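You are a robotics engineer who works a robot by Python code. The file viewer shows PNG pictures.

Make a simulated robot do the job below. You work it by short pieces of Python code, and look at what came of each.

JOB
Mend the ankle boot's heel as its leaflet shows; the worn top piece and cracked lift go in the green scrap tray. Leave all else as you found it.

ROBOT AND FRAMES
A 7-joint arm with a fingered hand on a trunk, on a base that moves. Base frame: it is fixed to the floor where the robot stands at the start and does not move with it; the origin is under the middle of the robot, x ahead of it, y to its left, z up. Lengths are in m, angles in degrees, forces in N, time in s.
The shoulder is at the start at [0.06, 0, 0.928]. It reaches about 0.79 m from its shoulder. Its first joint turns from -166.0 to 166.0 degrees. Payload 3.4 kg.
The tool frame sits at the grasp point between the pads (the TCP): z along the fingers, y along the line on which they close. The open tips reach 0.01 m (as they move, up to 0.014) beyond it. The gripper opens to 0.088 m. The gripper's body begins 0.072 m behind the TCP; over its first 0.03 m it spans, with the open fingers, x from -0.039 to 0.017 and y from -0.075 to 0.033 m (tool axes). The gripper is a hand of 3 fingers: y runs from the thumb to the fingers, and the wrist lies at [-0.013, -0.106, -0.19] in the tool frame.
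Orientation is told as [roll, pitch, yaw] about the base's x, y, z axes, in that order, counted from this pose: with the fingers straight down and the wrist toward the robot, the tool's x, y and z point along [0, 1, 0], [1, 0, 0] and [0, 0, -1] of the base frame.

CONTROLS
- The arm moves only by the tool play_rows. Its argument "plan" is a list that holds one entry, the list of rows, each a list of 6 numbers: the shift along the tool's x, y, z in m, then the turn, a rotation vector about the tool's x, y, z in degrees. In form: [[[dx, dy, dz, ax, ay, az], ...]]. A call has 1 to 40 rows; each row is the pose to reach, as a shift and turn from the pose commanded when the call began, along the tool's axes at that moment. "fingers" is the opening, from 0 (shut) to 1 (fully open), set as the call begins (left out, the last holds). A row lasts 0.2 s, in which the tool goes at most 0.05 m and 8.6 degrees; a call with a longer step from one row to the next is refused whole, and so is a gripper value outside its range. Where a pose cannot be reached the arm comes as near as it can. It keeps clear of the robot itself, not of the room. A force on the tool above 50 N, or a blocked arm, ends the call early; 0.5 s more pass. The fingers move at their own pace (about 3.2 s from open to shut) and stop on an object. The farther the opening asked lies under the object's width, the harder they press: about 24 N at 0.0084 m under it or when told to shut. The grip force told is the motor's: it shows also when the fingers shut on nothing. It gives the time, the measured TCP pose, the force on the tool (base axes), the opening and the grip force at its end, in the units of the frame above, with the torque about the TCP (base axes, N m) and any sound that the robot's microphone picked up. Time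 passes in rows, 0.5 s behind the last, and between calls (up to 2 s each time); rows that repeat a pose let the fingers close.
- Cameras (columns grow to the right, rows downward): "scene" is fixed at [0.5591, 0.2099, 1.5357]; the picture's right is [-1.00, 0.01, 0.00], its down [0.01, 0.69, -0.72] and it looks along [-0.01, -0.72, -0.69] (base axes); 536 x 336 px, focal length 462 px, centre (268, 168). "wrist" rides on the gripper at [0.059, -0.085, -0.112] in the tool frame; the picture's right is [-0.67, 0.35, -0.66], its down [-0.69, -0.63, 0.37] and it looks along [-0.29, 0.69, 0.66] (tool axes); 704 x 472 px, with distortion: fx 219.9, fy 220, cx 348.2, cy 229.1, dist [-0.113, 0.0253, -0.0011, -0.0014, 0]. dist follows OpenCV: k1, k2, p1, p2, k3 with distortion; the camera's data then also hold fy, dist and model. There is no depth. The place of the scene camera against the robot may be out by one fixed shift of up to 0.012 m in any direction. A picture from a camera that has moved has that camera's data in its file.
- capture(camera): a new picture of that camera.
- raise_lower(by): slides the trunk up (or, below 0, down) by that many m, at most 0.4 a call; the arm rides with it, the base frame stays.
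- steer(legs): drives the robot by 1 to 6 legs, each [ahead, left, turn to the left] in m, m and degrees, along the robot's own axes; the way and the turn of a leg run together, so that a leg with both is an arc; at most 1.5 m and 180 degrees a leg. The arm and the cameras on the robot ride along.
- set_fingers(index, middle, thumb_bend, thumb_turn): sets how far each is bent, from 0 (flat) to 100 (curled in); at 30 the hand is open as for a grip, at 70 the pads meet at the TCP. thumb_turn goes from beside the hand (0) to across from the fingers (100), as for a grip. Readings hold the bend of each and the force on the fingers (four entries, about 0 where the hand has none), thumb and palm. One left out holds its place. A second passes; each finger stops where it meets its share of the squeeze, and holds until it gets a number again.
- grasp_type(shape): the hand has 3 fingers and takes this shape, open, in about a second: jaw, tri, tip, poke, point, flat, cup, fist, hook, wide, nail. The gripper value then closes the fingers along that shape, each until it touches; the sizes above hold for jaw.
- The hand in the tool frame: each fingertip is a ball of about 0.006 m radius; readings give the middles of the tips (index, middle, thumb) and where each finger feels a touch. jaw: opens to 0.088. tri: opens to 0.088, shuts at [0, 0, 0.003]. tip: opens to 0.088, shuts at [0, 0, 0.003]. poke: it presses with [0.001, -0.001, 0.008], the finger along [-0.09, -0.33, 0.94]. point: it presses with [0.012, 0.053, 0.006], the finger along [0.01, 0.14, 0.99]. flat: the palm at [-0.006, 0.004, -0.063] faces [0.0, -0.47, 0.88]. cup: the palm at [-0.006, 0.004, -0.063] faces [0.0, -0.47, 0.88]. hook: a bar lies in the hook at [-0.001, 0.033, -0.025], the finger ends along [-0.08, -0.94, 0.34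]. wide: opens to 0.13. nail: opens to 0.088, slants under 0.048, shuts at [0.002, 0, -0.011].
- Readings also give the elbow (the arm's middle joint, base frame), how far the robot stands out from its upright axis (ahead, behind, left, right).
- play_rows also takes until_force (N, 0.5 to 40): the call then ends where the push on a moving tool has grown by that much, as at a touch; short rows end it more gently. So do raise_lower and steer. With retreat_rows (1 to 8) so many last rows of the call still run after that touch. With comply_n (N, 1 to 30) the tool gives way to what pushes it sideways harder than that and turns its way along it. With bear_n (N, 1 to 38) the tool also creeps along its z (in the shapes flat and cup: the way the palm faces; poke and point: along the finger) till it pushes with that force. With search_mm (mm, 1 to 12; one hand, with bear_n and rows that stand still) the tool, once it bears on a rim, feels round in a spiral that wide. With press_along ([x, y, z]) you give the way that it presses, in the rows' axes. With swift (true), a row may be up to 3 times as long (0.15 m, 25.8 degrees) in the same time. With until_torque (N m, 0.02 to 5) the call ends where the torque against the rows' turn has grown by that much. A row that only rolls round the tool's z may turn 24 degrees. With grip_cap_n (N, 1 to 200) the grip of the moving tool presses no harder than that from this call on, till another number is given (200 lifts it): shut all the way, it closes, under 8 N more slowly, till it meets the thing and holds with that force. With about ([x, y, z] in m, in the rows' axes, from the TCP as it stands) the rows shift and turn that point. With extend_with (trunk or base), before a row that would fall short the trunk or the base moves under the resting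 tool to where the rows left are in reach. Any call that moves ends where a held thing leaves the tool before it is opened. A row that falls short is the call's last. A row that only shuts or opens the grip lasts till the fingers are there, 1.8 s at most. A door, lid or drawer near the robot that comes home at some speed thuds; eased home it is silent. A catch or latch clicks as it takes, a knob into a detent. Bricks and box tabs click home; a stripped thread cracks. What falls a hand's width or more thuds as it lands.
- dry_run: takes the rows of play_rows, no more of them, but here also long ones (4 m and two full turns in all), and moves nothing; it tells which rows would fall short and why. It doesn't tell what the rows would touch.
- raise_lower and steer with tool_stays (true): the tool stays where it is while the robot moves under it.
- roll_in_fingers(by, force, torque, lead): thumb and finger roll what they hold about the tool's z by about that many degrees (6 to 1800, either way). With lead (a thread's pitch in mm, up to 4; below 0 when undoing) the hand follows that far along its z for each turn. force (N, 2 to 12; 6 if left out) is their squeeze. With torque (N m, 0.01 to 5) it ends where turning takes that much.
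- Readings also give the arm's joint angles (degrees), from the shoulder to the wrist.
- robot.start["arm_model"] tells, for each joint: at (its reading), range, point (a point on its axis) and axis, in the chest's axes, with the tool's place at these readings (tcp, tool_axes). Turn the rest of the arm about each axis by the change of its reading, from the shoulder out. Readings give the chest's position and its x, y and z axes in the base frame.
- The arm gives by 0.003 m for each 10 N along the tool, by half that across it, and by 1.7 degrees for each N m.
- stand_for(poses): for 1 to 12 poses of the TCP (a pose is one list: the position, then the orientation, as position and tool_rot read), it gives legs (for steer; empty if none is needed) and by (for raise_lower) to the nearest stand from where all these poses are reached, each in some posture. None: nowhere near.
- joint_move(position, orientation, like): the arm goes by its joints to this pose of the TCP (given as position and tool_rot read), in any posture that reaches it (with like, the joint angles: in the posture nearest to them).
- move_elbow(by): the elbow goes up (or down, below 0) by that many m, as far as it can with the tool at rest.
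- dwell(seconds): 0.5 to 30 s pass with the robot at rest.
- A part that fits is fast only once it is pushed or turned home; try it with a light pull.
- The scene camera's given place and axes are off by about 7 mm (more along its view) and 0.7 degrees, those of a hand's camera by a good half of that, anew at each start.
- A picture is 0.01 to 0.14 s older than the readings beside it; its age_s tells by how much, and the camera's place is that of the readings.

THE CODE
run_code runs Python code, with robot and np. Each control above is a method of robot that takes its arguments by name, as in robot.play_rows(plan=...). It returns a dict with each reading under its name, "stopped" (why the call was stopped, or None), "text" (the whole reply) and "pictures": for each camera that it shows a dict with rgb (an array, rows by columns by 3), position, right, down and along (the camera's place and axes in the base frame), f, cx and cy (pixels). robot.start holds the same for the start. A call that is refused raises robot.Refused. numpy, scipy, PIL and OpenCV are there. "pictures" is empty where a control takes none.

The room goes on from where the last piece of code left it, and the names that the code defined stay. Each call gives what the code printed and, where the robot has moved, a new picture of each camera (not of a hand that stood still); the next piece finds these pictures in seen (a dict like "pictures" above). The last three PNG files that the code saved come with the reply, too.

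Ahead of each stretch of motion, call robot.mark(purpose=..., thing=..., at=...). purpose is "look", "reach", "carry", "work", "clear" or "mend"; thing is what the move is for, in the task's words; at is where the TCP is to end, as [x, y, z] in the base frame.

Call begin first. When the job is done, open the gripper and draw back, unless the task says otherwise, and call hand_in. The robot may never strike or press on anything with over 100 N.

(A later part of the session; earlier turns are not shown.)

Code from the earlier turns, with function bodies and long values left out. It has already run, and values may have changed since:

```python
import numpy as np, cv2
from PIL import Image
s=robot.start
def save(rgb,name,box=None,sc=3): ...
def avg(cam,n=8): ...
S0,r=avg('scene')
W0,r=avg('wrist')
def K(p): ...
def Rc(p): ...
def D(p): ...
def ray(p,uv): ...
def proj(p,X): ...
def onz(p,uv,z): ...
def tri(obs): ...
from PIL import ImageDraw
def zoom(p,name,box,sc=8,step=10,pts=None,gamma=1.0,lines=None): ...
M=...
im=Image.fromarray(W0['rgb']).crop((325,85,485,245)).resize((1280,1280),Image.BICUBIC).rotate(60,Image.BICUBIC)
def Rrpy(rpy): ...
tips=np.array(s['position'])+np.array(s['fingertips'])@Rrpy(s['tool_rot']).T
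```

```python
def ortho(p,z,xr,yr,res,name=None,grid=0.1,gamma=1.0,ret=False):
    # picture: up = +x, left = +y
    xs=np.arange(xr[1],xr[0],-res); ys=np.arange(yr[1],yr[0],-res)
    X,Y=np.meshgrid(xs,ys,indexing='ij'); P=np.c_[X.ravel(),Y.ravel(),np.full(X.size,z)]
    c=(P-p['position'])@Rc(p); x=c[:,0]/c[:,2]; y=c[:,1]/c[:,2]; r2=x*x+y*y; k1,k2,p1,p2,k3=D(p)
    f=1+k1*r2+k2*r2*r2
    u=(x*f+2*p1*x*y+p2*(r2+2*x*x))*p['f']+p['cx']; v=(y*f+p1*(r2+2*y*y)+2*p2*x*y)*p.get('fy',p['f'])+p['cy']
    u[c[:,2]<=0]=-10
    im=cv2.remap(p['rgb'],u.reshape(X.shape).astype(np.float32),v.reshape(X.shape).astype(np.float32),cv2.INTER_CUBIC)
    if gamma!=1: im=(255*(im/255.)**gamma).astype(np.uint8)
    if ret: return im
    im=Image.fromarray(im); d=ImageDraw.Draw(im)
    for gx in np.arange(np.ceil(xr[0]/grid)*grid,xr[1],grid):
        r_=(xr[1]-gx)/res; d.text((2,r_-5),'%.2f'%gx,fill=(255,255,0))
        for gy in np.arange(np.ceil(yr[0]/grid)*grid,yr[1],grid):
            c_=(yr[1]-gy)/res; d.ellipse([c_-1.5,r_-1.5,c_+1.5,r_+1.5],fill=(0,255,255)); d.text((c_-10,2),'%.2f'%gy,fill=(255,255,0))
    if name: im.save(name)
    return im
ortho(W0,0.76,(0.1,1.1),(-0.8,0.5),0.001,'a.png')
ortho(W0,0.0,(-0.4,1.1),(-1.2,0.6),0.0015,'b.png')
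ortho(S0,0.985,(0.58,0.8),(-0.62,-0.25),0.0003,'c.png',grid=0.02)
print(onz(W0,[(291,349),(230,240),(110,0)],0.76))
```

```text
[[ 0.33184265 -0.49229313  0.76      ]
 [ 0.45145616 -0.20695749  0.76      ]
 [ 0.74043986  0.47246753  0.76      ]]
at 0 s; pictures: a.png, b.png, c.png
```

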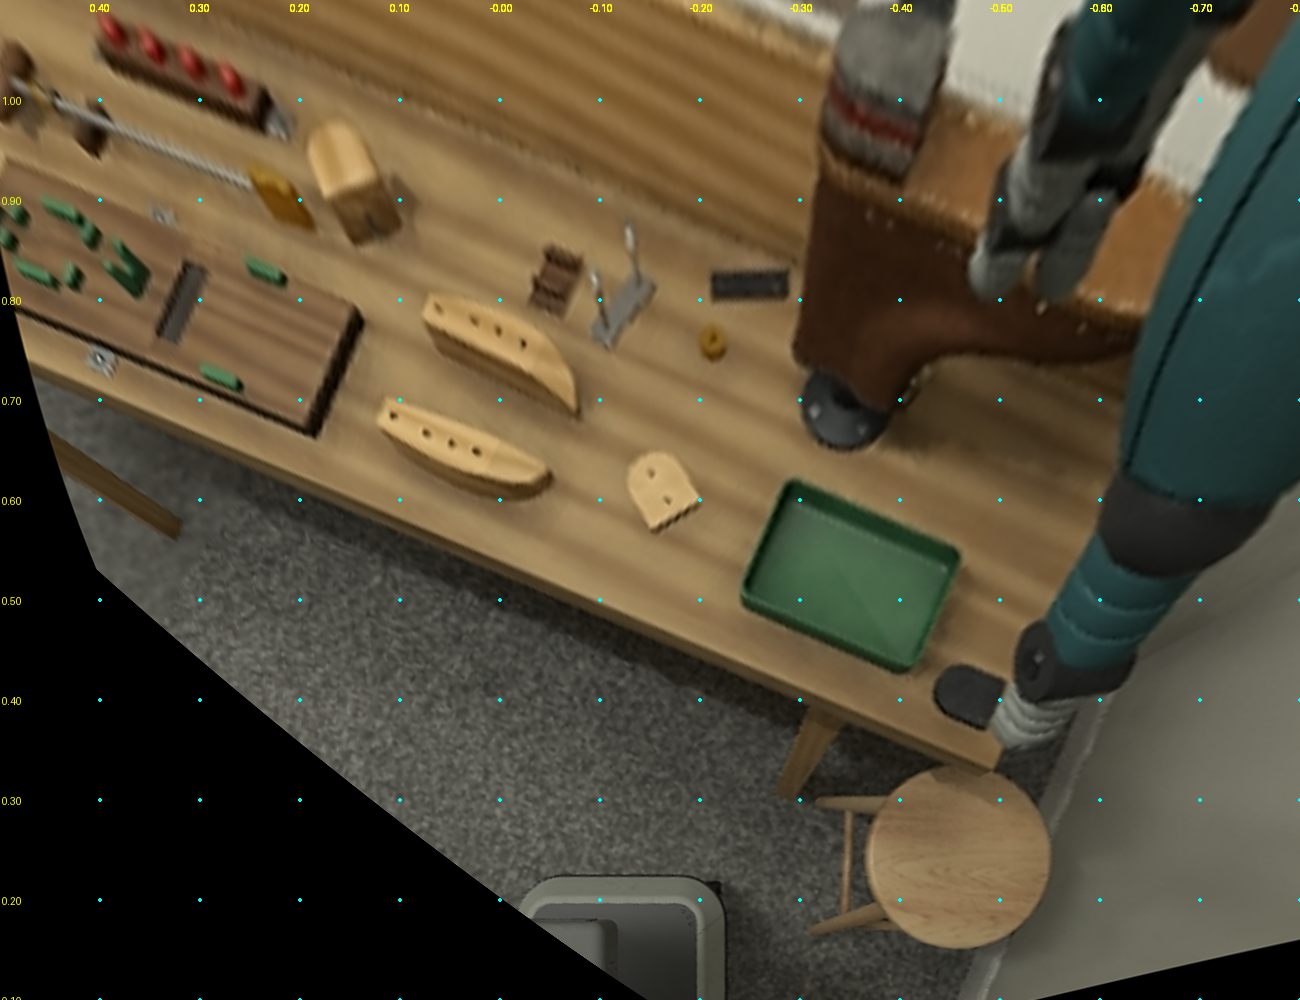

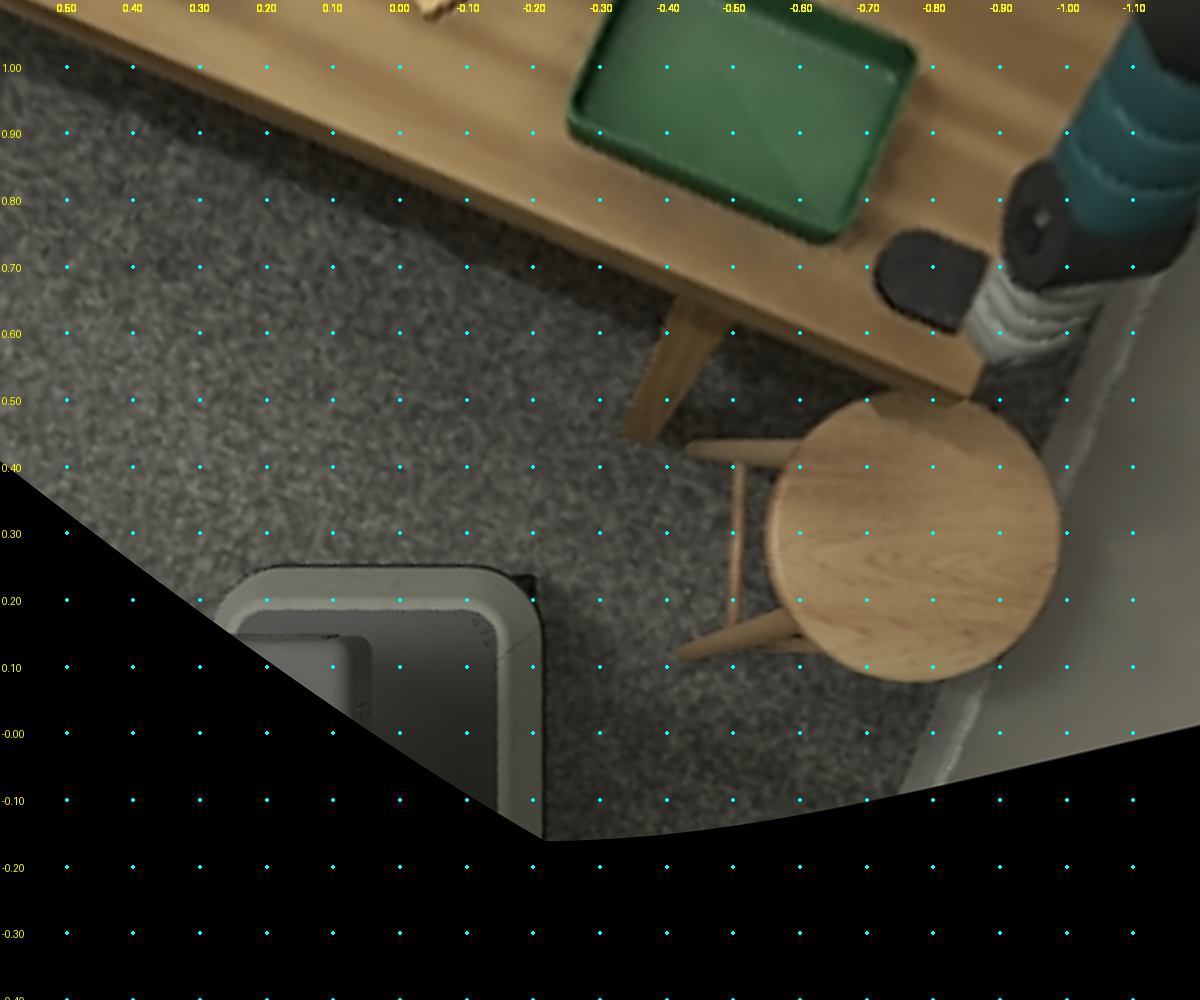

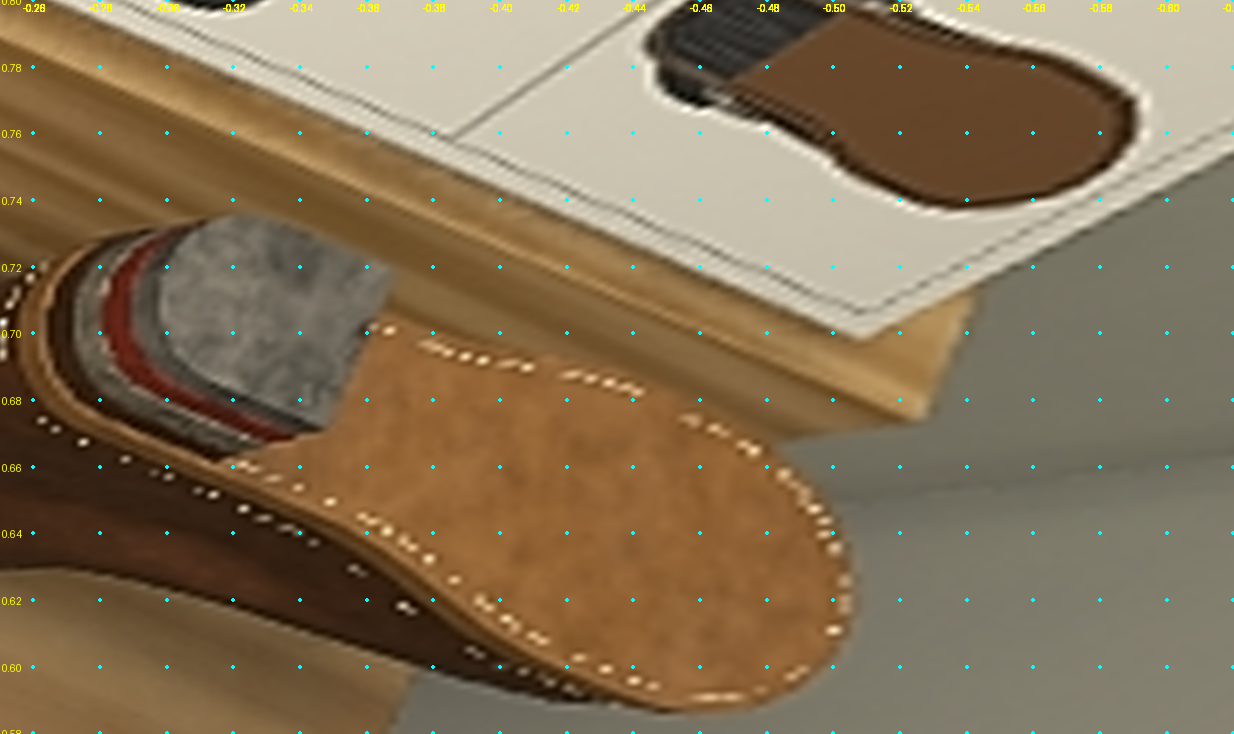

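```python
from scipy.spatial.transform import Rotation as Ro, Slerp
from scipy.optimize import least_squares
am=s['arm_model']; q0=np.array(am['at']); PT=np.array(am['point']); AX=np.array(am['axis']); AX/=np.linalg.norm(AX,axis=1)[:,None]; RG=np.array(am['range'])
def fk(q):
    R=np.eye(3);t=np.zeros(3);pts=[]
    for i in range(7):
        pts.append(R@PT[i]+t)
        Ri=Ro.from_rotvec(AX[i]*np.radians(q[i]-q0[i])).as_matrix()
        t=R@(PT[i]-Ri@PT[i])+t; R=R@Ri
    return R@np.array(am['tcp'])+t,R@np.array(am['tool_axes']).T,np.array(pts)
def ik(p,R,qi):
    def f(q):
        a,b,_=fk(q); return np.r_[(a-p)*1000,Ro.from_matrix(b@R.T).as_rotvec()*300,(q-qi)*0.02,((q-RG.mean(1))/(np.diff(RG)[:,0]/2))**6*2]
    r=least_squares(f,np.clip(qi,RG[:,0]+.1,RG[:,1]-.1),bounds=(RG[:,0],RG[:,1]))
    return r.x,np.linalg.norm(r.fun[:6])
nn=np.array([np.cos(np.radians(-23)),np.sin(np.radians(-23)),0]); ll=np.array([-nn[1],nn[0],0])
poses={'heelup':([.70,-.33,1.05],-23),'heel':([.70,-.33,.97],-23),'tray':([.52,-.35,.775],-23),'tan':([.61,-.16,.765],-58),'heel2':([.70,-.33,1.0],-23),'blk':([.40,-.47,.765],-21)}
Rb=Ro.from_euler('z',-23,degrees=True).as_matrix()
for b,l,h in [(0.19,0.02,0.9285),(0.21,0.02,0.9285),(0.19,0.02,1.02),(0.17,0.02,1.08)]:
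    c=nn*b+ll*l+[0,0,h]; q=q0.copy(); print(b,l,h)
    for k,(p,y) in poses.items():
        q,e=ik(Rb.T@(p-c),Rb.T@Rrpy([0,0,y]),q); print('  ',k,q.round(0),round(e,2),(Rb@fk(q)[2][3]+c).round(2))
print(robot.stand_for(poses=[list(p)+[0,0,y] for p,y in poses.values()])['text'])
```

```text
0.19 0.02 0.9285
   heelup [  7.  19.  -2.  63.   7.  61. -10.] 0.02 [ 0.34 -0.14  1.16]
   heel [  7.  17.  -2.  81.   8.  46. -12.] 0.01 [ 0.33 -0.14  1.17]
   tray [ 29.   9.  -1. 131.  69.  19. -93.] 0.07 [ 0.28 -0.14  1.18]
   tan [ -1.  12.  24. 130. 111. -39. -65.] 0.01 [ 0.32 -0.1   1.18]
   heel2 [  59.   46.   91.   75.  119.  -66. -158.] 0.04 [ 0.3  -0.26  1.11]
   blk [ 121.   81.   91.  123.   90.  -49. -172.] 47.36 [ 0.05 -0.26  0.97]
0.21 0.02 0.9285
   heelup [ 12.  14.   4.  70.   5.  59. -10.] 0.02 [ 0.34 -0.14  1.17]
   heel [ 12.  12.   4.  87.   6.  44. -12.] 0.0 [ 0.33 -0.14  1.18]
   tray [ 31.   6.  -1. 135.  71.  20. -97.] 0.07 [ 0.29 -0.14  1.18]
   tan [ -0.   9.  25. 135. 111. -38. -63.] 0.01 [ 0.33 -0.1   1.18]
   heel2 [  65.   46.   96.   81.  119.  -66. -156.] 0.03 [ 0.3  -0.27  1.11]
   blk [ 125.   80.   91.  126.   90.  -49. -172.] 52.21 [ 0.06 -0.25  0.97]
0.19 0.02 1.02
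   heelup [  8.  17.  -0.  83.   8.  44. -12.] 0.02 [ 0.33 -0.14  1.26]
   heel [  9.  20.   1.  93.  10.  30. -15.] 0.0 [ 0.34 -0.15  1.25]
   tray [  -3.   32.  -35.  130.  115.   34. -131.] 0.07 [ 0.38 -0.15  1.23]
   tan [-68.  41. -46. 129. 131.  -8. -63.] 0.03 [0.39 0.04 1.2 ]
   heel2 [-45.  43. -79.  90.  69.  54. -47.] 0.02 [ 0.42 -0.04  1.21]
   blk [   5.   64.  -62.  113.  110.   73. -125.] 0.02 [ 0.44 -0.22  1.12]
0.17 0.02 1.08
   heelup [  2.  24.  -7.  85.  14.  36. -17.] 0.02 [ 0.34 -0.13  1.3 ]
   heel [  5.  29.  -4.  92.  17.  23. -21.] 0.0 [ 0.36 -0.15  1.29]
   tray [ -11.   52.  -40.  122.  128.   44. -129.] 0.05 [ 0.43 -0.14  1.22]
   tan [-65.  58. -43. 120. 138.  -1. -62.] 0.02 [0.41 0.07 1.2 ]
   heel2 [-41.  52. -75.  90.  81.  52. -52.] 0.02 [ 0.43 -0.04  1.23]
   blk [   5.   76.  -58.  106.  121.   73. -124.] 0.02 [ 0.43 -0.22  1.12]
legs: [[0.225, -0.075, 0.0]]
by: 0.1
at 0 s; pictures: scene, wrist
```

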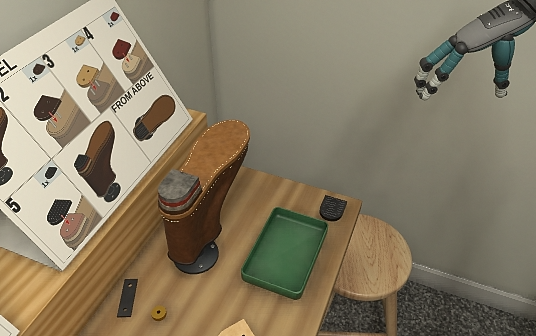

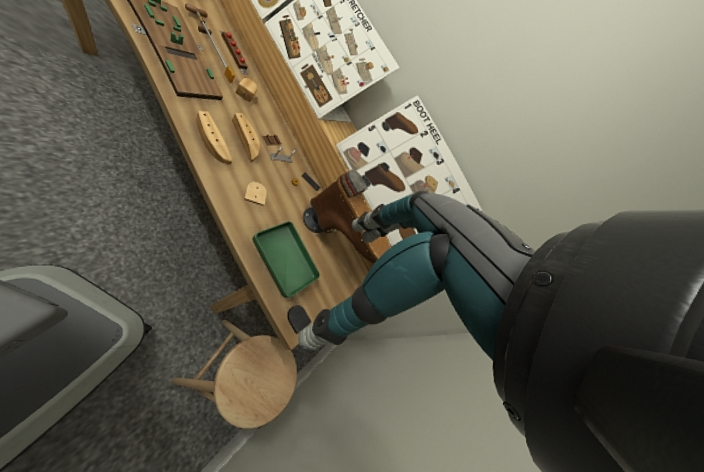

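```python
th=np.radians(-23); V=np.array([[np.sin(th)/th,-(1-np.cos(th))/th],[(1-np.cos(th))/th,np.sin(th)/th]])
tgt=(nn*0.17+ll*0.03)[:2]; leg=np.linalg.solve(V,tgt); print(tgt,leg)
endp=np.r_[tgt,0]+Rb@np.array(s['position'])
robot.mark(purpose='reach',thing='worn top piece on the boot heel',at=endp.round(3).tolist())
r=robot.steer(legs=[[float(leg[0]),float(leg[1]),-23]])
print(r['text'])
LOG=[]
def snap(tag,r,n=6):
    W,_=avg('wrist',n); S,_=avg('scene',2)
    e=dict(tag=tag,W=W,S=S,r={k:v for k,v in r.items() if k!='pictures'}); LOG.append(e); return W,S
LOG.append(dict(tag='start',W=W0,S=S0,r={k:v for k,v in s.items() if k!='pictures'}))
W1,S1=snap('drive',r)
print({k:v for k,v in W1.items() if k not in('rgb','all')})
print(robot.capture(camera='wrist').keys())
```

```text
[ 0.16820776 -0.03880915] [ 0.17373238 -0.00452513]
t: 1.9
position: [0.3161, -0.4205, 1.1951]
tool_rot: [0.0, -0.1, -23.3]
force: [0.1, 0.8, -0.1]
ft_torque: [0.0, 0.01, 0.0]
grip_width: 0.0876
grip_force: 0.1
shape: jaw
bend: [30.0, 30.0, 30.0, 97.0]
finger forces: [0.0, 0.1, 0.1, 0.1, 0.1, 0.1]
fingertips: [[0.0046, 0.0491, 0.0024], [-0.0087, 0.0494, 0.0024], [0.0008, -0.0498, 0.0009]]
joint angles: [60.1, 15.6, -12.8, 37.4, 40.9, 108.6, -52.0]
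elbow: [0.224, -0.1615, 1.1693]
trunk travel left (down, up): [-0.401, 0.189]
robot x, y, heading: [0.1653, -0.0405, -23.2]
stands out: [0.354, 0.273, 0.273, 0.354]
chest position: [0.1638, -0.0386, 0.9282]
chest axes: [[0.9192, -0.3939, 0.0006], [0.3939, 0.9192, 0.0], [-0.0005, 0.0002, 1.0]]
{'position': array([ 0.26  , -0.3331,  1.3088]), 'right': array([ 0.0568, -0.7527,  0.6559]), 'down': array([-0.8479, -0.3832, -0.3663]), 'along': array([ 0.5271, -0.5354, -0.6601]), 'f': 219.9, 'cx': 348.2, 'cy': 229.1, 'fy': 220.0, 'dist': array([-0.113 ,  0.0253, -0.0011, -0.0014,  0.    ]), 'model': 'radial', 'age_s': 0.061}
dict_keys(['stopped', 'text', 'taken', 'pictures'])
at 2 s; pictures: scene, wrist
```

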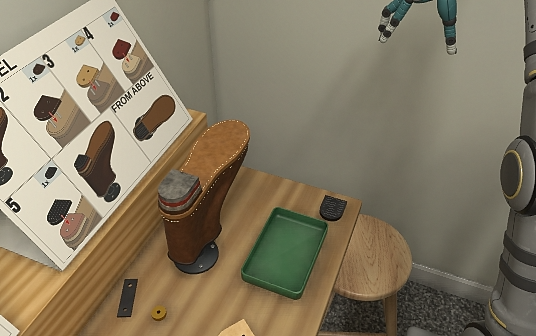

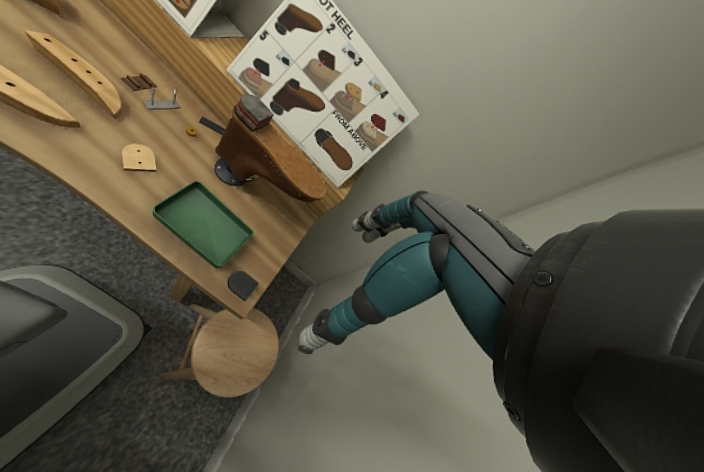

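```python
from scipy.interpolate import CubicSpline, PchipInterpolator
print('leaflet',tri([(S1,(192,119)),(W1,(337,187))]),tri([(S1,(61,270)),(W1,(227,69))]))
CMD=dict(p=np.array(r['position']),R=Rrpy(r['tool_rot']))
def rows_from(PR):
    return [[*map(float,CMD['R'].T@(p-CMD['p'])),*map(float,np.degrees(Ro.from_matrix(CMD['R'].T@R).as_rotvec()))] for p,R in PR]
def path(pts,Rend=None,v=0.04,n=None,rs=(0,1)):
    # smooth (B-spline) way from the commanded pose by the control points pts, eased at both ends
    from scipy.interpolate import BSpline
    P=np.array([CMD['p']]+[np.array(x,float) for x in pts]); k=min(2,len(P)-1)
    kn=np.r_[np.zeros(k),np.linspace(0,1,len(P)-k+1),np.ones(k)]
    C=BSpline(kn,P,k)(np.linspace(0,1,400)); L=np.r_[0,np.cumsum(np.linalg.norm(np.diff(C,axis=0),axis=1))]+np.arange(400)*1e-12
    if Rend is None: Rend=CMD['R']
    rv=Ro.from_matrix(CMD['R'].T@Rend).as_rotvec()
    if n is None: n=int(max(2,np.ceil(L[-1]*1.5/v),np.ceil(np.degrees(np.linalg.norm(rv))*1.5/7/(rs[1]-rs[0]))))
    out=[]
    for t in np.arange(1,n+1)/n:
        e=t*t*(3-2*t); a=np.clip((e-rs[0])/(rs[1]-rs[0]),0,1)
        out.append((np.array([np.interp(e*L[-1],L,C[:,j]) for j in range(3)]),CMD['R']@Ro.from_rotvec(rv*a).as_matrix()))
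    return out
def play(PR,show=True,**kw):
    global r
    r=robot.play_rows(plan=[rows_from(PR)],**kw)
    if r['stopped'] or 'bear_n' in kw or 'comply_n' in kw:
        CMD['p']=np.array(r['position']); CMD['R']=Rrpy(r['tool_rot'])
    else: CMD['p'],CMD['R']=PR[-1][0].copy(),PR[-1][1].copy()
    if show: print(r['text'],'\nstopped:',r['stopped'],'cmd',CMD['p'].round(4))
    return r
PR=path([[0.62,-0.32,1.13],[0.70,-0.33,1.035]],Rrpy([0,0,-23]),v=0.045)
d=robot.dry_run(plan=[rows_from(PR)]); print(len(PR),d['text'])
```

```text
leaflet (array([ 0.71918657, -0.6170886 ,  0.89633567]), [array([0.7, 1.5]), array([ 1.1, -0.5])]) (array([ 0.88608931, -0.21683919,  0.9017371 ]), [array([1.1, 1.6]), array([ 1.1, -0.4])])
15 every row is in reach
fingertips at the last pose, as now bent (base frame): [[0.747, -0.344, 1.033], [0.743, -0.358, 1.032], [0.654, -0.31, 1.034]]
at 2 s; pictures: scene, wrist
```

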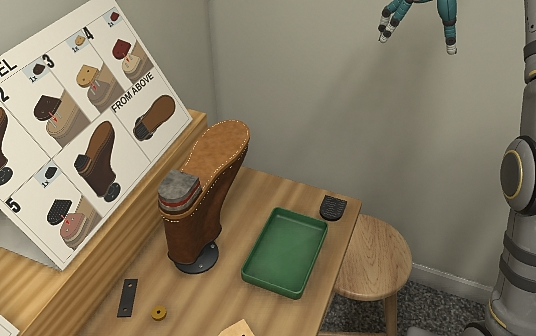

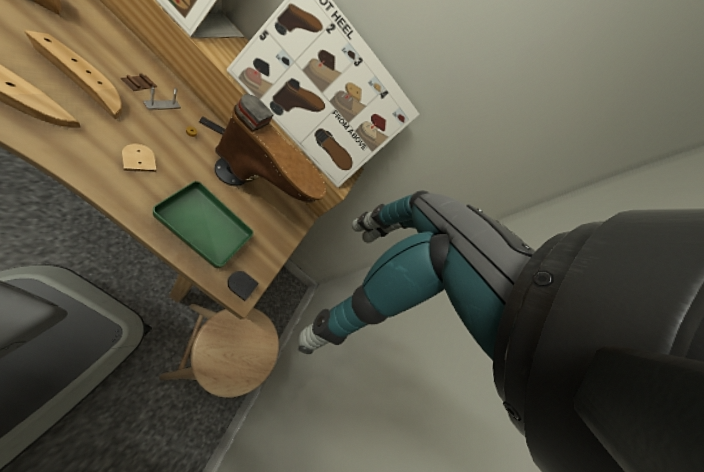

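```python
robot.mark(purpose='reach',thing='worn top piece',at=[0.70,-0.33,1.035])
play(PR,fingers=0.8)
W2,S2=snap('hover',r)
zoom(W2,'a.png',(200,190,400,390),6)
zoom(S2,'b.png',(120,70,280,230),7)
```

```text
t: 5.2
position: [0.7004, -0.3311, 1.0349]
tool_rot: [-0.1, 0.2, -22.6]
force: [-0.6, -0.5, 1.1]
ft_torque: [0.0, -0.02, 0.03]
grip_width: 0.068
grip_force: 0.0
shape: jaw
bend: [39.0, 38.0, 39.0, 98.0]
finger forces: [0.1, 0.0, 0.0, 0.1, 0.1, 0.0]
fingertips: [[0.0049, 0.0413, 0.0026], [-0.0088, 0.0411, 0.0027], [0.0002, -0.0423, 0.0019]]
joint angles: [13.8, 26.4, 7.6, 55.5, 1.9, 61.9, -8.8]
elbow: [0.3391, -0.1436, 1.1474]
joints allow a turn about the tool's z of: [60.0, -30.0]
trunk travel left (down, up): [-0.401, 0.189]
robot x, y, heading: [0.1652, -0.0404, -23.2]
stands out: [0.67, 0.273, 0.273, 0.279]
chest position: [0.1642, -0.0384, 0.9282]
chest axes: [[0.9193, -0.3936, 0.0], [0.3936, 0.9193, -0.0004], [0.0001, 0.0003, 1.0]] 
stopped: None cmd [ 0.7   -0.33   1.035]
at 5 s; pictures: scene, wrist, a.png, b.png
```

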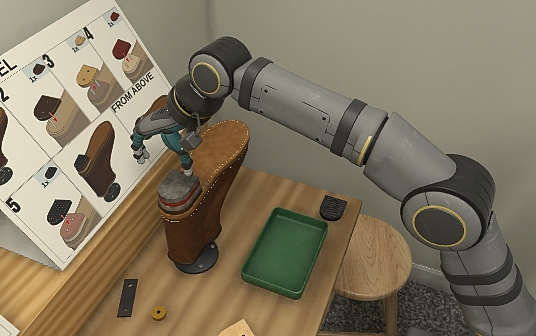

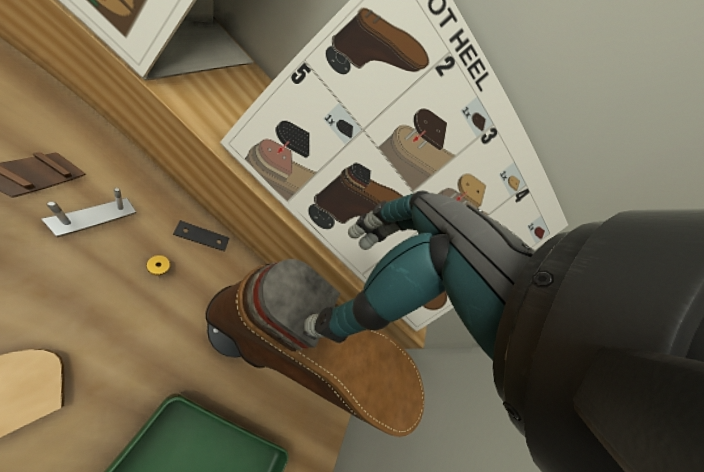

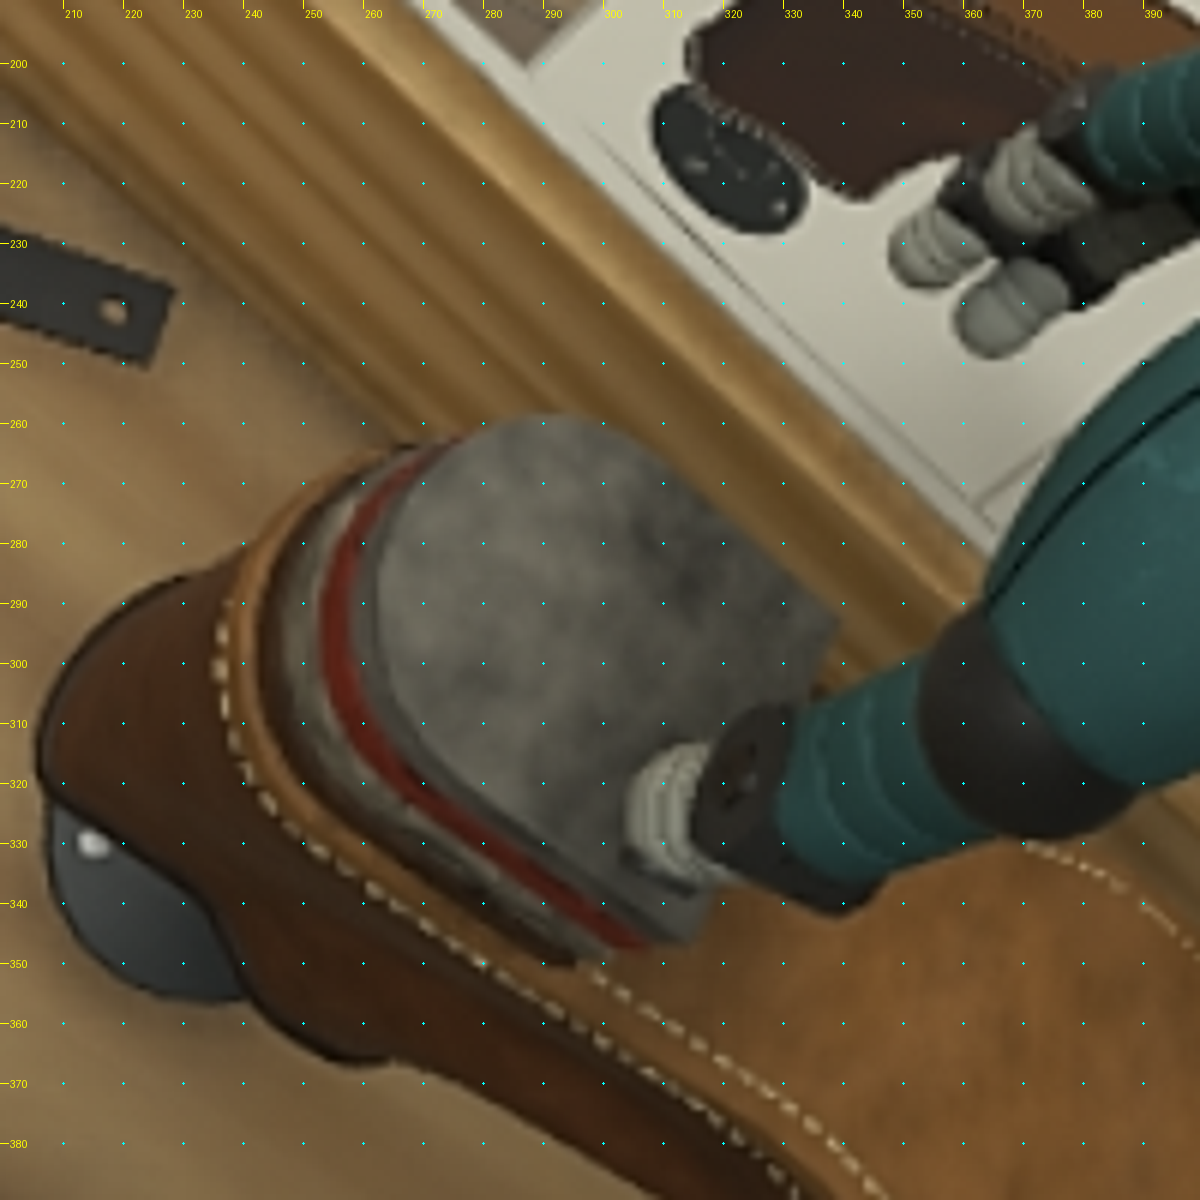

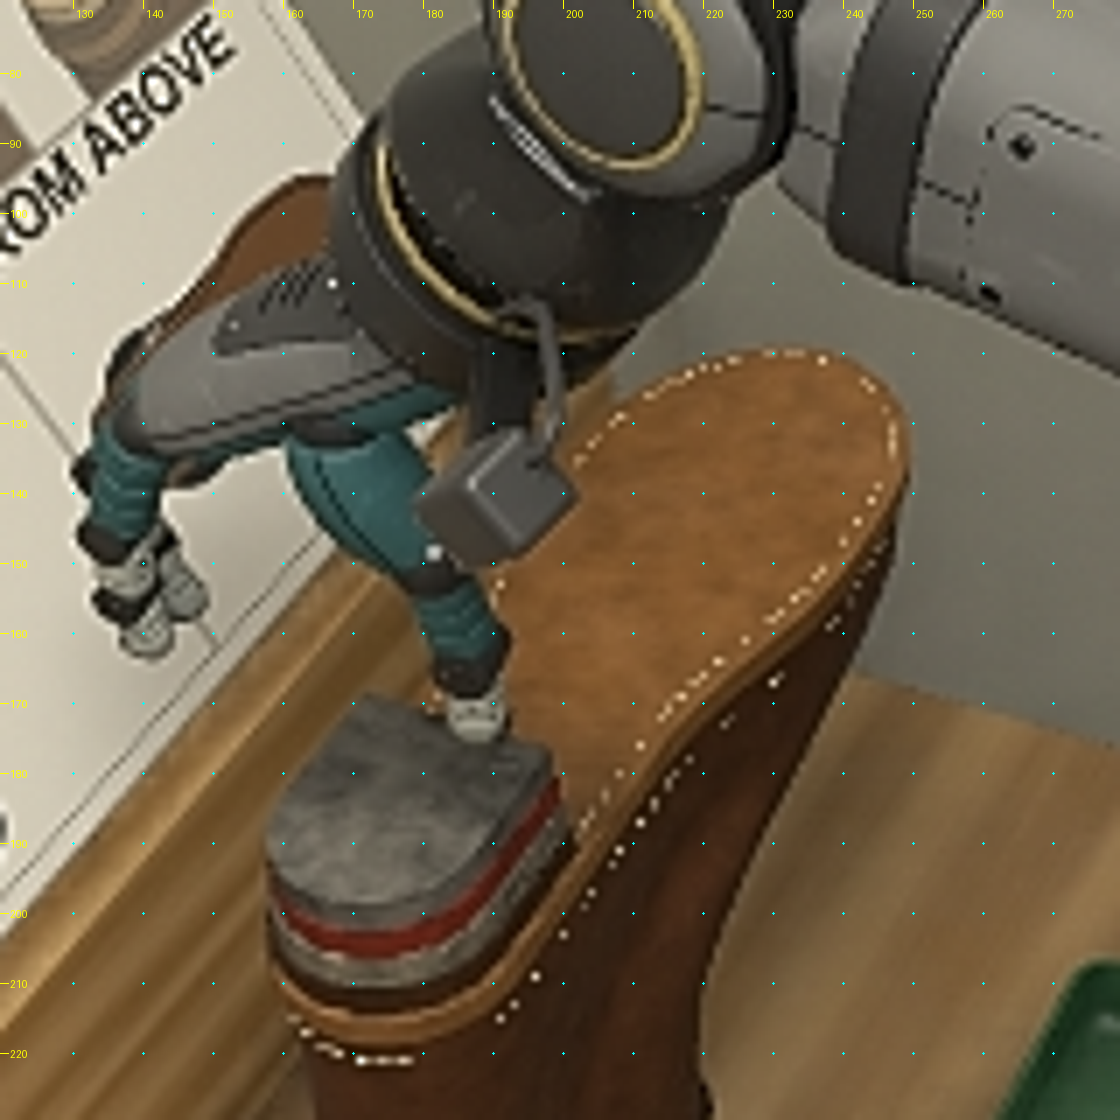

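```python
def mosaic(items,name,h=12,sc=10,cols=6,gamma=0.8):
    n=len(items); T=(2*h+1)*sc; im=Image.new('RGB',(T*min(cols,n),T*((n-1)//cols+1))); d=ImageDraw.Draw(im)
    for i,(p,uv,lab) in enumerate(items):
        Mx=np.array([[1/sc,0,uv[0]-(T-1)/2/sc],[0,1/sc,uv[1]-(T-1)/2/sc]])
        t=cv2.warpAffine(p['rgb'],Mx,(T,T),flags=cv2.INTER_CUBIC|cv2.WARP_INVERSE_MAP); t=(255*(t/255.)**gamma).astype(np.uint8)
        x0,y0=(i%cols)*T,(i//cols)*T; im.paste(Image.fromarray(t),(x0,y0))
        cx,cy=x0+(T-1)/2,y0+(T-1)/2
        for a in(-10,-5,0,5,10):
            for b in(-10,-5,0,5,10):
                if max(abs(a),abs(b))<=h: d.ellipse([cx+a*sc-1,cy+b*sc-1,cx+a*sc+1,cy+b*sc+1],fill=(0,255,255))
        d.ellipse([cx-2,cy-2,cx+2,cy+2],fill=(255,0,255)); d.text((x0+3,y0+3),'%s %.1f,%.1f'%(lab,*uv),fill=(255,255,0))
        d.rectangle([x0,y0,x0+T,y0+T],outline=(0,0,0))
    im.save(name)
LM={k:tri([(S0,a),(W0,b)])[0] for k,(a,b) in M.items()}
LM['leafR']=np.array([0.7192,-0.6171,0.8963]); LM['leafL']=np.array([0.8861,-0.2168,0.9017])
mosaic([(W1,proj(W1,X)[0],k) for k,X in LM.items()],'a.png')
mosaic([(W2,proj(W2,X)[0],k) for k,X in LM.items() if k[:3] not in('blk','tab')],'b.png')
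mosaic([(S1,(383.5,37),'idx1'),(S1,(451,49.5),'th1'),(S2,(140.2,160),'idx2'),(S2,(145.5,154.5),'mid2'),(S2,(187.4,171.8),'th2'),(S0,(424.3,94.3),'idx0'),(S0,(500,91.7),'th0'),(S0,(192,119),'leafR'),(S0,(61.5,270),'leafL'),(W0,(336,144),'leafL'),(W2,(354,231.4),'idx'),(W2,(364.8,242.6),'mid'),(W2,(313,326),'th'),(W0,(357.8,224.5),'idx'),(W0,(368.3,235.7),'mid'),(W0,(307,340),'th')],'c.png')
```

```text
at 5 s; pictures: a.png, b.png, c.png
```

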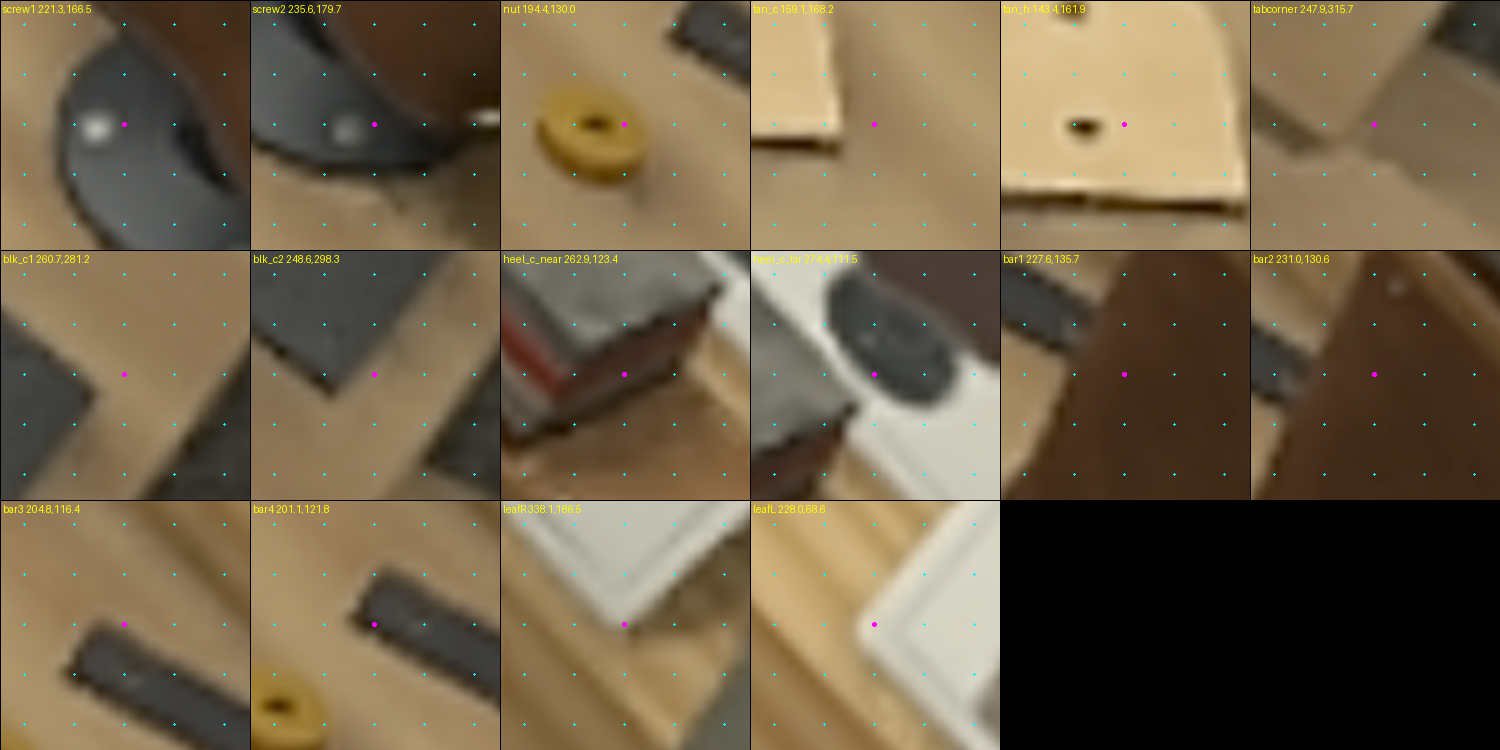

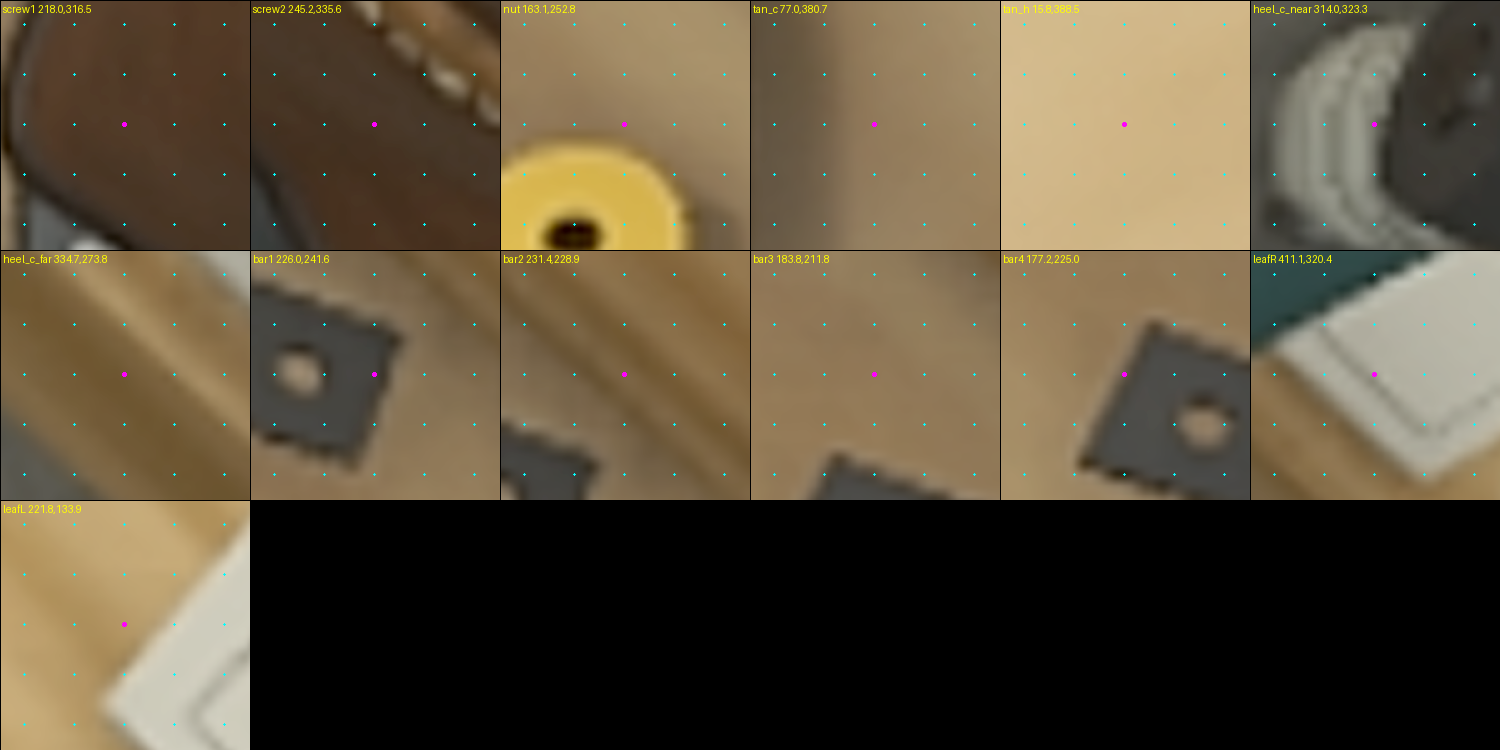

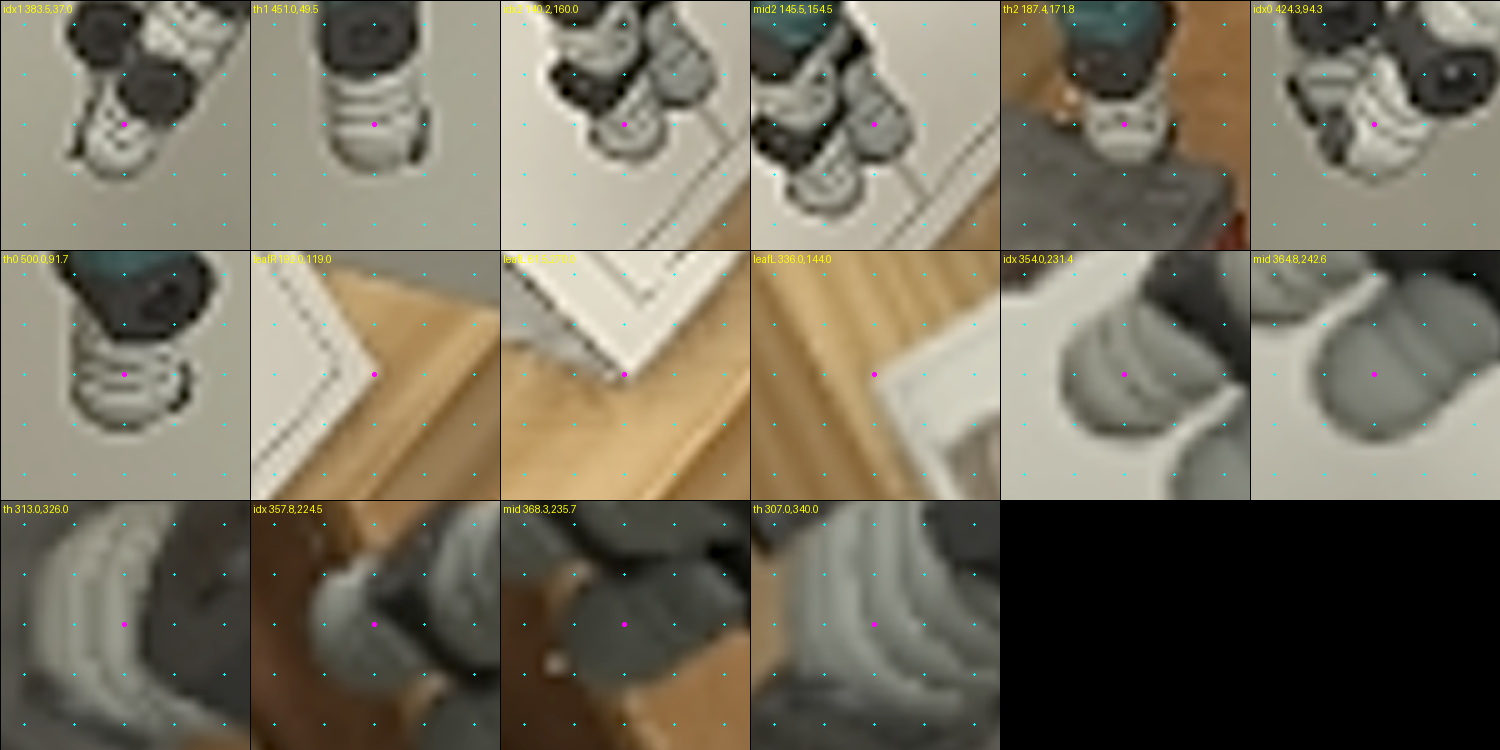

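```python
for e in LOG:
    Rt=Rrpy(e['r']['tool_rot']); print((Rt.T@(e['W']['position']-e['r']['position'])).round(4),(Rt.T@Rc(e['W'])).T.round(4).ravel())
OBS={} # name -> list of (view, uv, sigma); view 'S' or index of LOG
def ob(k,v,uv,sg=0.5): OBS.setdefault(k,[]).append((v,np.array(uv,float),sg))
for k,(a,b) in M.items():
    sg=1.2 if k in('tabcorner','heel_c_far','heel_c_near') else 0.5
    ob(k,'S',a,0.5); ob(k,0,b,sg)
for k,uv in dict(screw1=(218.5,166.9),screw2=(232.6,180.5),nut=(191.5,129.9),tan_c=(155.8,169.6),tan_h=(139.4,162.1),blk_c1=(258.1,283.2),blk_c2=(244.4,300.4),heel_c_near=(258.7,121.2),heel_c_far=(273,114.2),bar3=(202.3,115.9),bar4=(198.4,121.3),leafR=(337.9,187.2),leafL=(226.2,69.3)).items(): ob(k,1,uv,0.8 if 'heel' in k else 0.5)
for k,uv in dict(screw1=(215,329.9),nut=(158,264),heel_c_far=(339.3,292.8),bar1=(224.2,251),bar2=(228.9,237.9),bar3=(179.8,219.6),bar4=(172.5,234.1),leafR=(416.4,331.2),leafL=(219.4,141.8)).items(): ob(k,2,uv)
ob('leafR','S',(192.4,118.8)); ob('leafL','S',(62,270.3)); ob('leafL',0,(336,144.3))
# fingertips: (log index, camera, finger, uv, sigma)
TIP=[(0,'S',0,(424.3,95),.6),(0,'S',2,(499.8,92.2),.6),(1,'S',0,(382.9,38.4),.6),(1,'S',2,(451,50),.6),(2,'S',0,(140.6,160),.5),(2,'S',1,(145.8,154.8),.5),(2,'S',2,(187.5,171.8),.5),
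(2,'W',0,(354,231.3),.6),(2,'W',1,(365,242.7),.6),(2,'W',2,(314,326),1.2),(0,'W',0,(357.7,224.8),.7),(0,'W',1,(368.3,236),.7),(0,'W',2,(308.5,340.5),1.5)]
def rv(x): return Ro.from_rotvec(x).as_matrix()
def orth(R):
    U,_,Vt=np.linalg.svd(R); return U@Vt
MP=np.array([0.059,-0.085,-0.112]); MR=orth(sum(Rrpy(e['r']['tool_rot']).T@Rc(e['W']) for e in LOG))
def pj(p,pos,R,X):
    c=(np.atleast_2d(X)-pos)@R; x=c[:,0]/c[:,2]; y=c[:,1]/c[:,2]; r2=x*x+y*y; k1,k2,p1,p2,k3=D(p); f=1+k1*r2+k2*r2*r2
    return np.c_[(x*f+2*p1*x*y+p2*(r2+2*x*x))*p['f']+p['cx'],(y*f+p1*(r2+2*y*y)+2*p2*x*y)*p.get('fy',p['f'])+p['cy']]
def toolprior(e):
    R=orth(Rc(e['W']))@MR.T; return e['W']['position']-R@MP,R
def BA(verbose=True):
    global CAL,LM,SC,WC,TP
    names=[k for k in OBS if len(OBS[k])>1]; nv=len(LOG)
    for k in names:
        if k not in LM: LM[k]=tri([(S0 if v=='S' else LOG[v]['W'],uv) for v,uv,_ in OBS[k]])[0]
    pri=[toolprior(e) for e in LOG]
    def unpack(x):
        sp=S0['position']+x[0:3]; sR=rv(x[3:6])@orth(Rc(S0)); mp=MP+x[6:9]; mR=rv(x[9:12])@MR
        T=[(pri[i][0]+x[12+6*i:15+6*i],rv(x[15+6*i:18+6*i])@pri[i][1]) for i in range(nv)]
        return sp,sR,mp,mR,T,x[12+6*nv:].reshape(-1,3)
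    def f(x,rep=False):
        sp,sR,mp,mR,T,X=unpack(x); res=[x[0:3]/0.008,x[3:6]/np.radians(0.6),x[6:9]/0.003,x[9:12]/np.radians(0.35)]
        for i in range(nv): res+=[x[12+6*i:15+6*i]/(0.002 if i==0 else 0.0008),x[15+6*i:18+6*i]/np.radians(0.2 if i==0 else 0.12)]
        for k,Xk in zip(names,X):
            for v,uv,sg in OBS[k]:
                e=(pj(S0,sp,sR,Xk) if v=='S' else pj(W0,T[v][0]+T[v][1]@mp,T[v][1]@mR,Xk))[0]-uv; res.append(e/sg)
                if rep and np.abs(e/sg).max()>1.5: print('  big',k,v,e.round(1))
        for i,c,j,uv,sg in TIP:
            t=np.array(LOG[i]['r']['fingertips'][j])
            e=(pj(S0,sp,sR,T[i][0]+T[i][1]@t) if c=='S' else pj(W0,mp,mR,t))[0]-uv; res.append(e/sg)
            if rep: print('  tip',i,c,j,e.round(1))
        z=dict(zip(names,X[:,2]))
        for grp in [('bar1','bar2','bar3','bar4'),('screw1','screw2'),('leafL','leafR'),('blk_c1','blk_c2'),('tan_c','tan_h'),('heel_c_near','heel_c_far')]:
            res.append(np.diff([z[g] for g in grp])/0.0003)
        return np.concatenate(res)
    x0=np.r_[np.zeros(12+6*nv),np.concatenate([LM[k] for k in names])]
    o=least_squares(f,x0,loss='soft_l1',x_scale=0.001); f(o.x,verbose)
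    sp,sR,mp,mR,T,X=unpack(o.x); sd=np.sqrt(np.diag(np.linalg.inv(o.jac.T@o.jac)))
    CAL=dict(sp=sp,sR=sR,mp=mp,mR=mR); TP=T; LM.update(zip(names,X))
    print('cost',o.cost,'scene',(o.x[:3]*1e3).round(1),np.degrees(o.x[3:6]).round(2),'mount',(o.x[6:9]*1e3).round(1),(sd[6:9]*1e3).round(1),np.degrees(o.x[9:12]).round(2))
    for i in range(nv): print(' view',i,T[i][0].round(4),(o.x[12+6*i:15+6*i]*1e3).round(1),np.degrees(o.x[15+6*i:18+6*i]).round(2))
    for j,k in enumerate(names): print(' ',k,LM[k].round(4),(sd[12+6*nv+3*j:15+6*nv+3*j]*1e3).round(1))
def setcam(p,pos,R):
    q=dict(p); q['position']=pos; q['right'],q['down'],q['along']=R.T; return q
def cS(p): return setcam(p,CAL['sp'],CAL['sR'])
def cT(p): return setcam(p,CAL['mp'],CAL['mR'])   # wrist camera in the tool frame
def cW(i):
    if i<0: i+=len(LOG)
    p,R=TP[i] if i<len(TP) else toolprior(LOG[i]); return setcam(LOG[i]['W'],p+R@CAL['mp'],R@CAL['mR'])
BA()
```

```text
[ 0.0587 -0.0835 -0.1111] [-0.6694  0.3483 -0.6562 -0.6857 -0.6297  0.3652 -0.286   0.6944  0.6603]
[ 0.0581 -0.0859 -0.1139] [-0.6688  0.351  -0.6553 -0.6873 -0.6278  0.3652 -0.2832  0.6947  0.6613]
[ 0.0581 -0.0847 -0.1134] [-0.6705  0.3471 -0.6558 -0.684  -0.6315  0.3651 -0.2874  0.6934  0.6608]
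  big heel_c_near 0 [-0.2 -1.9]
  big heel_c_far 0 [0.7 2. ]
  tip 0 S 0 [-0.   0.1]
  tip 0 S 2 [-0.  -0.1]
  tip 1 S 0 [0.1 0.3]
  tip 1 S 2 [-0.1 -0.5]
  tip 2 S 0 [0.1 0.2]
  tip 2 S 1 [-0.3  0.1]
  tip 2 S 2 [ 0.9 -0.3]
  tip 2 W 0 [ 0.5 -0.1]
  tip 2 W 1 [-0.  -0.3]
  tip 2 W 2 [-0.3  1.3]
  tip 0 W 0 [0.1 0.7]
  tip 0 W 1 [-0.4 -0.2]
  tip 0 W 2 [-0.5 -1.8]
cost 15.242537213820578 scene [-7.4 -8.5 -1.3] [ 0.05  0.44 -0.49] mount [ 3.2 -0.8 -3.2] [0.7 1.  1. ] [ 0.03 -0.05  0.2 ]
 view 0 [ 0.2895 -0.2924  1.1966] [-0.7 -0.3  0.8] [-0.02 -0.02 -0.  ]
 view 1 [ 0.3153 -0.421   1.1968] [ 0.1 -0.2 -0.1] [-0.06 -0.01 -0.02]
 view 2 [ 0.7002 -0.3319  1.0363] [ 0.   0.4 -0. ] [ 0.05  0.01 -0.02]
  screw1 [ 0.665  -0.3091  0.7909] [1.4 1.5 2.3]
  screw2 [ 0.6455 -0.3545  0.7909] [1.5 1.7 2.3]
  nut [ 0.7305 -0.213   0.7936] [1.6 1.5 2.5]
  tan_c [ 0.5818 -0.2004  0.7888] [1.4 1.6 2.2]
  tan_h [ 0.5811 -0.1691  0.7888] [1.4 1.5 2.2]
  tabcorner [ 0.3258 -0.4843  0.7799] [1.9 4.4 5.2]
  blk_c1 [ 0.4066 -0.4914  0.7899] [1.5 2.1 2.8]
  blk_c2 [ 0.3612 -0.4719  0.7899] [1.4 2.1 2.8]
  heel_c_near [ 0.6514 -0.3403  0.999 ] [1.2 1.7 1.7]
  heel_c_far [ 0.698  -0.3596  0.999 ] [1.2 1.6 1.7]
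  bar1 [ 0.7816 -0.2868  0.7835] [1.8 1.7 2.5]
  bar2 [ 0.8058 -0.2868  0.7835] [1.9 1.7 2.5]
  bar3 [ 0.8046 -0.2111  0.7835] [1.9 1.6 2.5]
  bar4 [ 0.7799 -0.2112  0.7835] [1.8 1.6 2.5]
  leafR [ 0.6964 -0.604   0.9157] [1.7 2.6 1.9]
  leafL [ 0.8619 -0.2178  0.9157] [1.9 1.5 1.9]
at 5 s; pictures: none, as the robot has not moved
```

```python
def frame(c,yaw):  # piece frame: origin = middle of the straight edge on the top face; x toward the round end, z up; yaw = matching tool yaw
    return np.array(c,float),Ro.from_euler('z',yaw+90,degrees=True).as_matrix()
def rect(p,F,xr=(-0.02,0.09),yr=(-0.05,0.05),res=0.00015,gamma=0.7,z=0):
    o,R=F; q=setcam(p,R.T@(p['position']-o),R.T@Rc(p)); return ortho(q,z,xr,yr,res,grid=0.01,gamma=gamma)
def side(ims,name):
    im=Image.new('RGB',(sum(i.width for i in ims),max(i.height for i in ims))); x=0
    for i in ims: im.paste(i,(x,0)); x+=i.width
    im.save(name)
F=frame((LM['heel_c_near']+LM['heel_c_far'])/2,-22.5)
side([rect(cW(2),F),rect(cS(S0),F)],'a.png')
def outline(w,L,z=0,x0=0,n=40):
    a=np.linspace(-np.pi/2,np.pi/2,n); r_=w/2
    P=np.r_[np.linspace([x0,-r_],[x0+L-r_,-r_],10),np.c_[x0+L-r_+r_*np.cos(a),r_*np.sin(a)],np.linspace([x0+L-r_,r_],[x0,r_],10),np.linspace([x0,r_],[x0,-r_],10)]
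    return np.c_[P,np.full(len(P),z)]
zoom(W2,'b.png',(230,250,350,360),11,gamma=0.6)
```

```text
at 5 s; pictures: a.png, b.png
```

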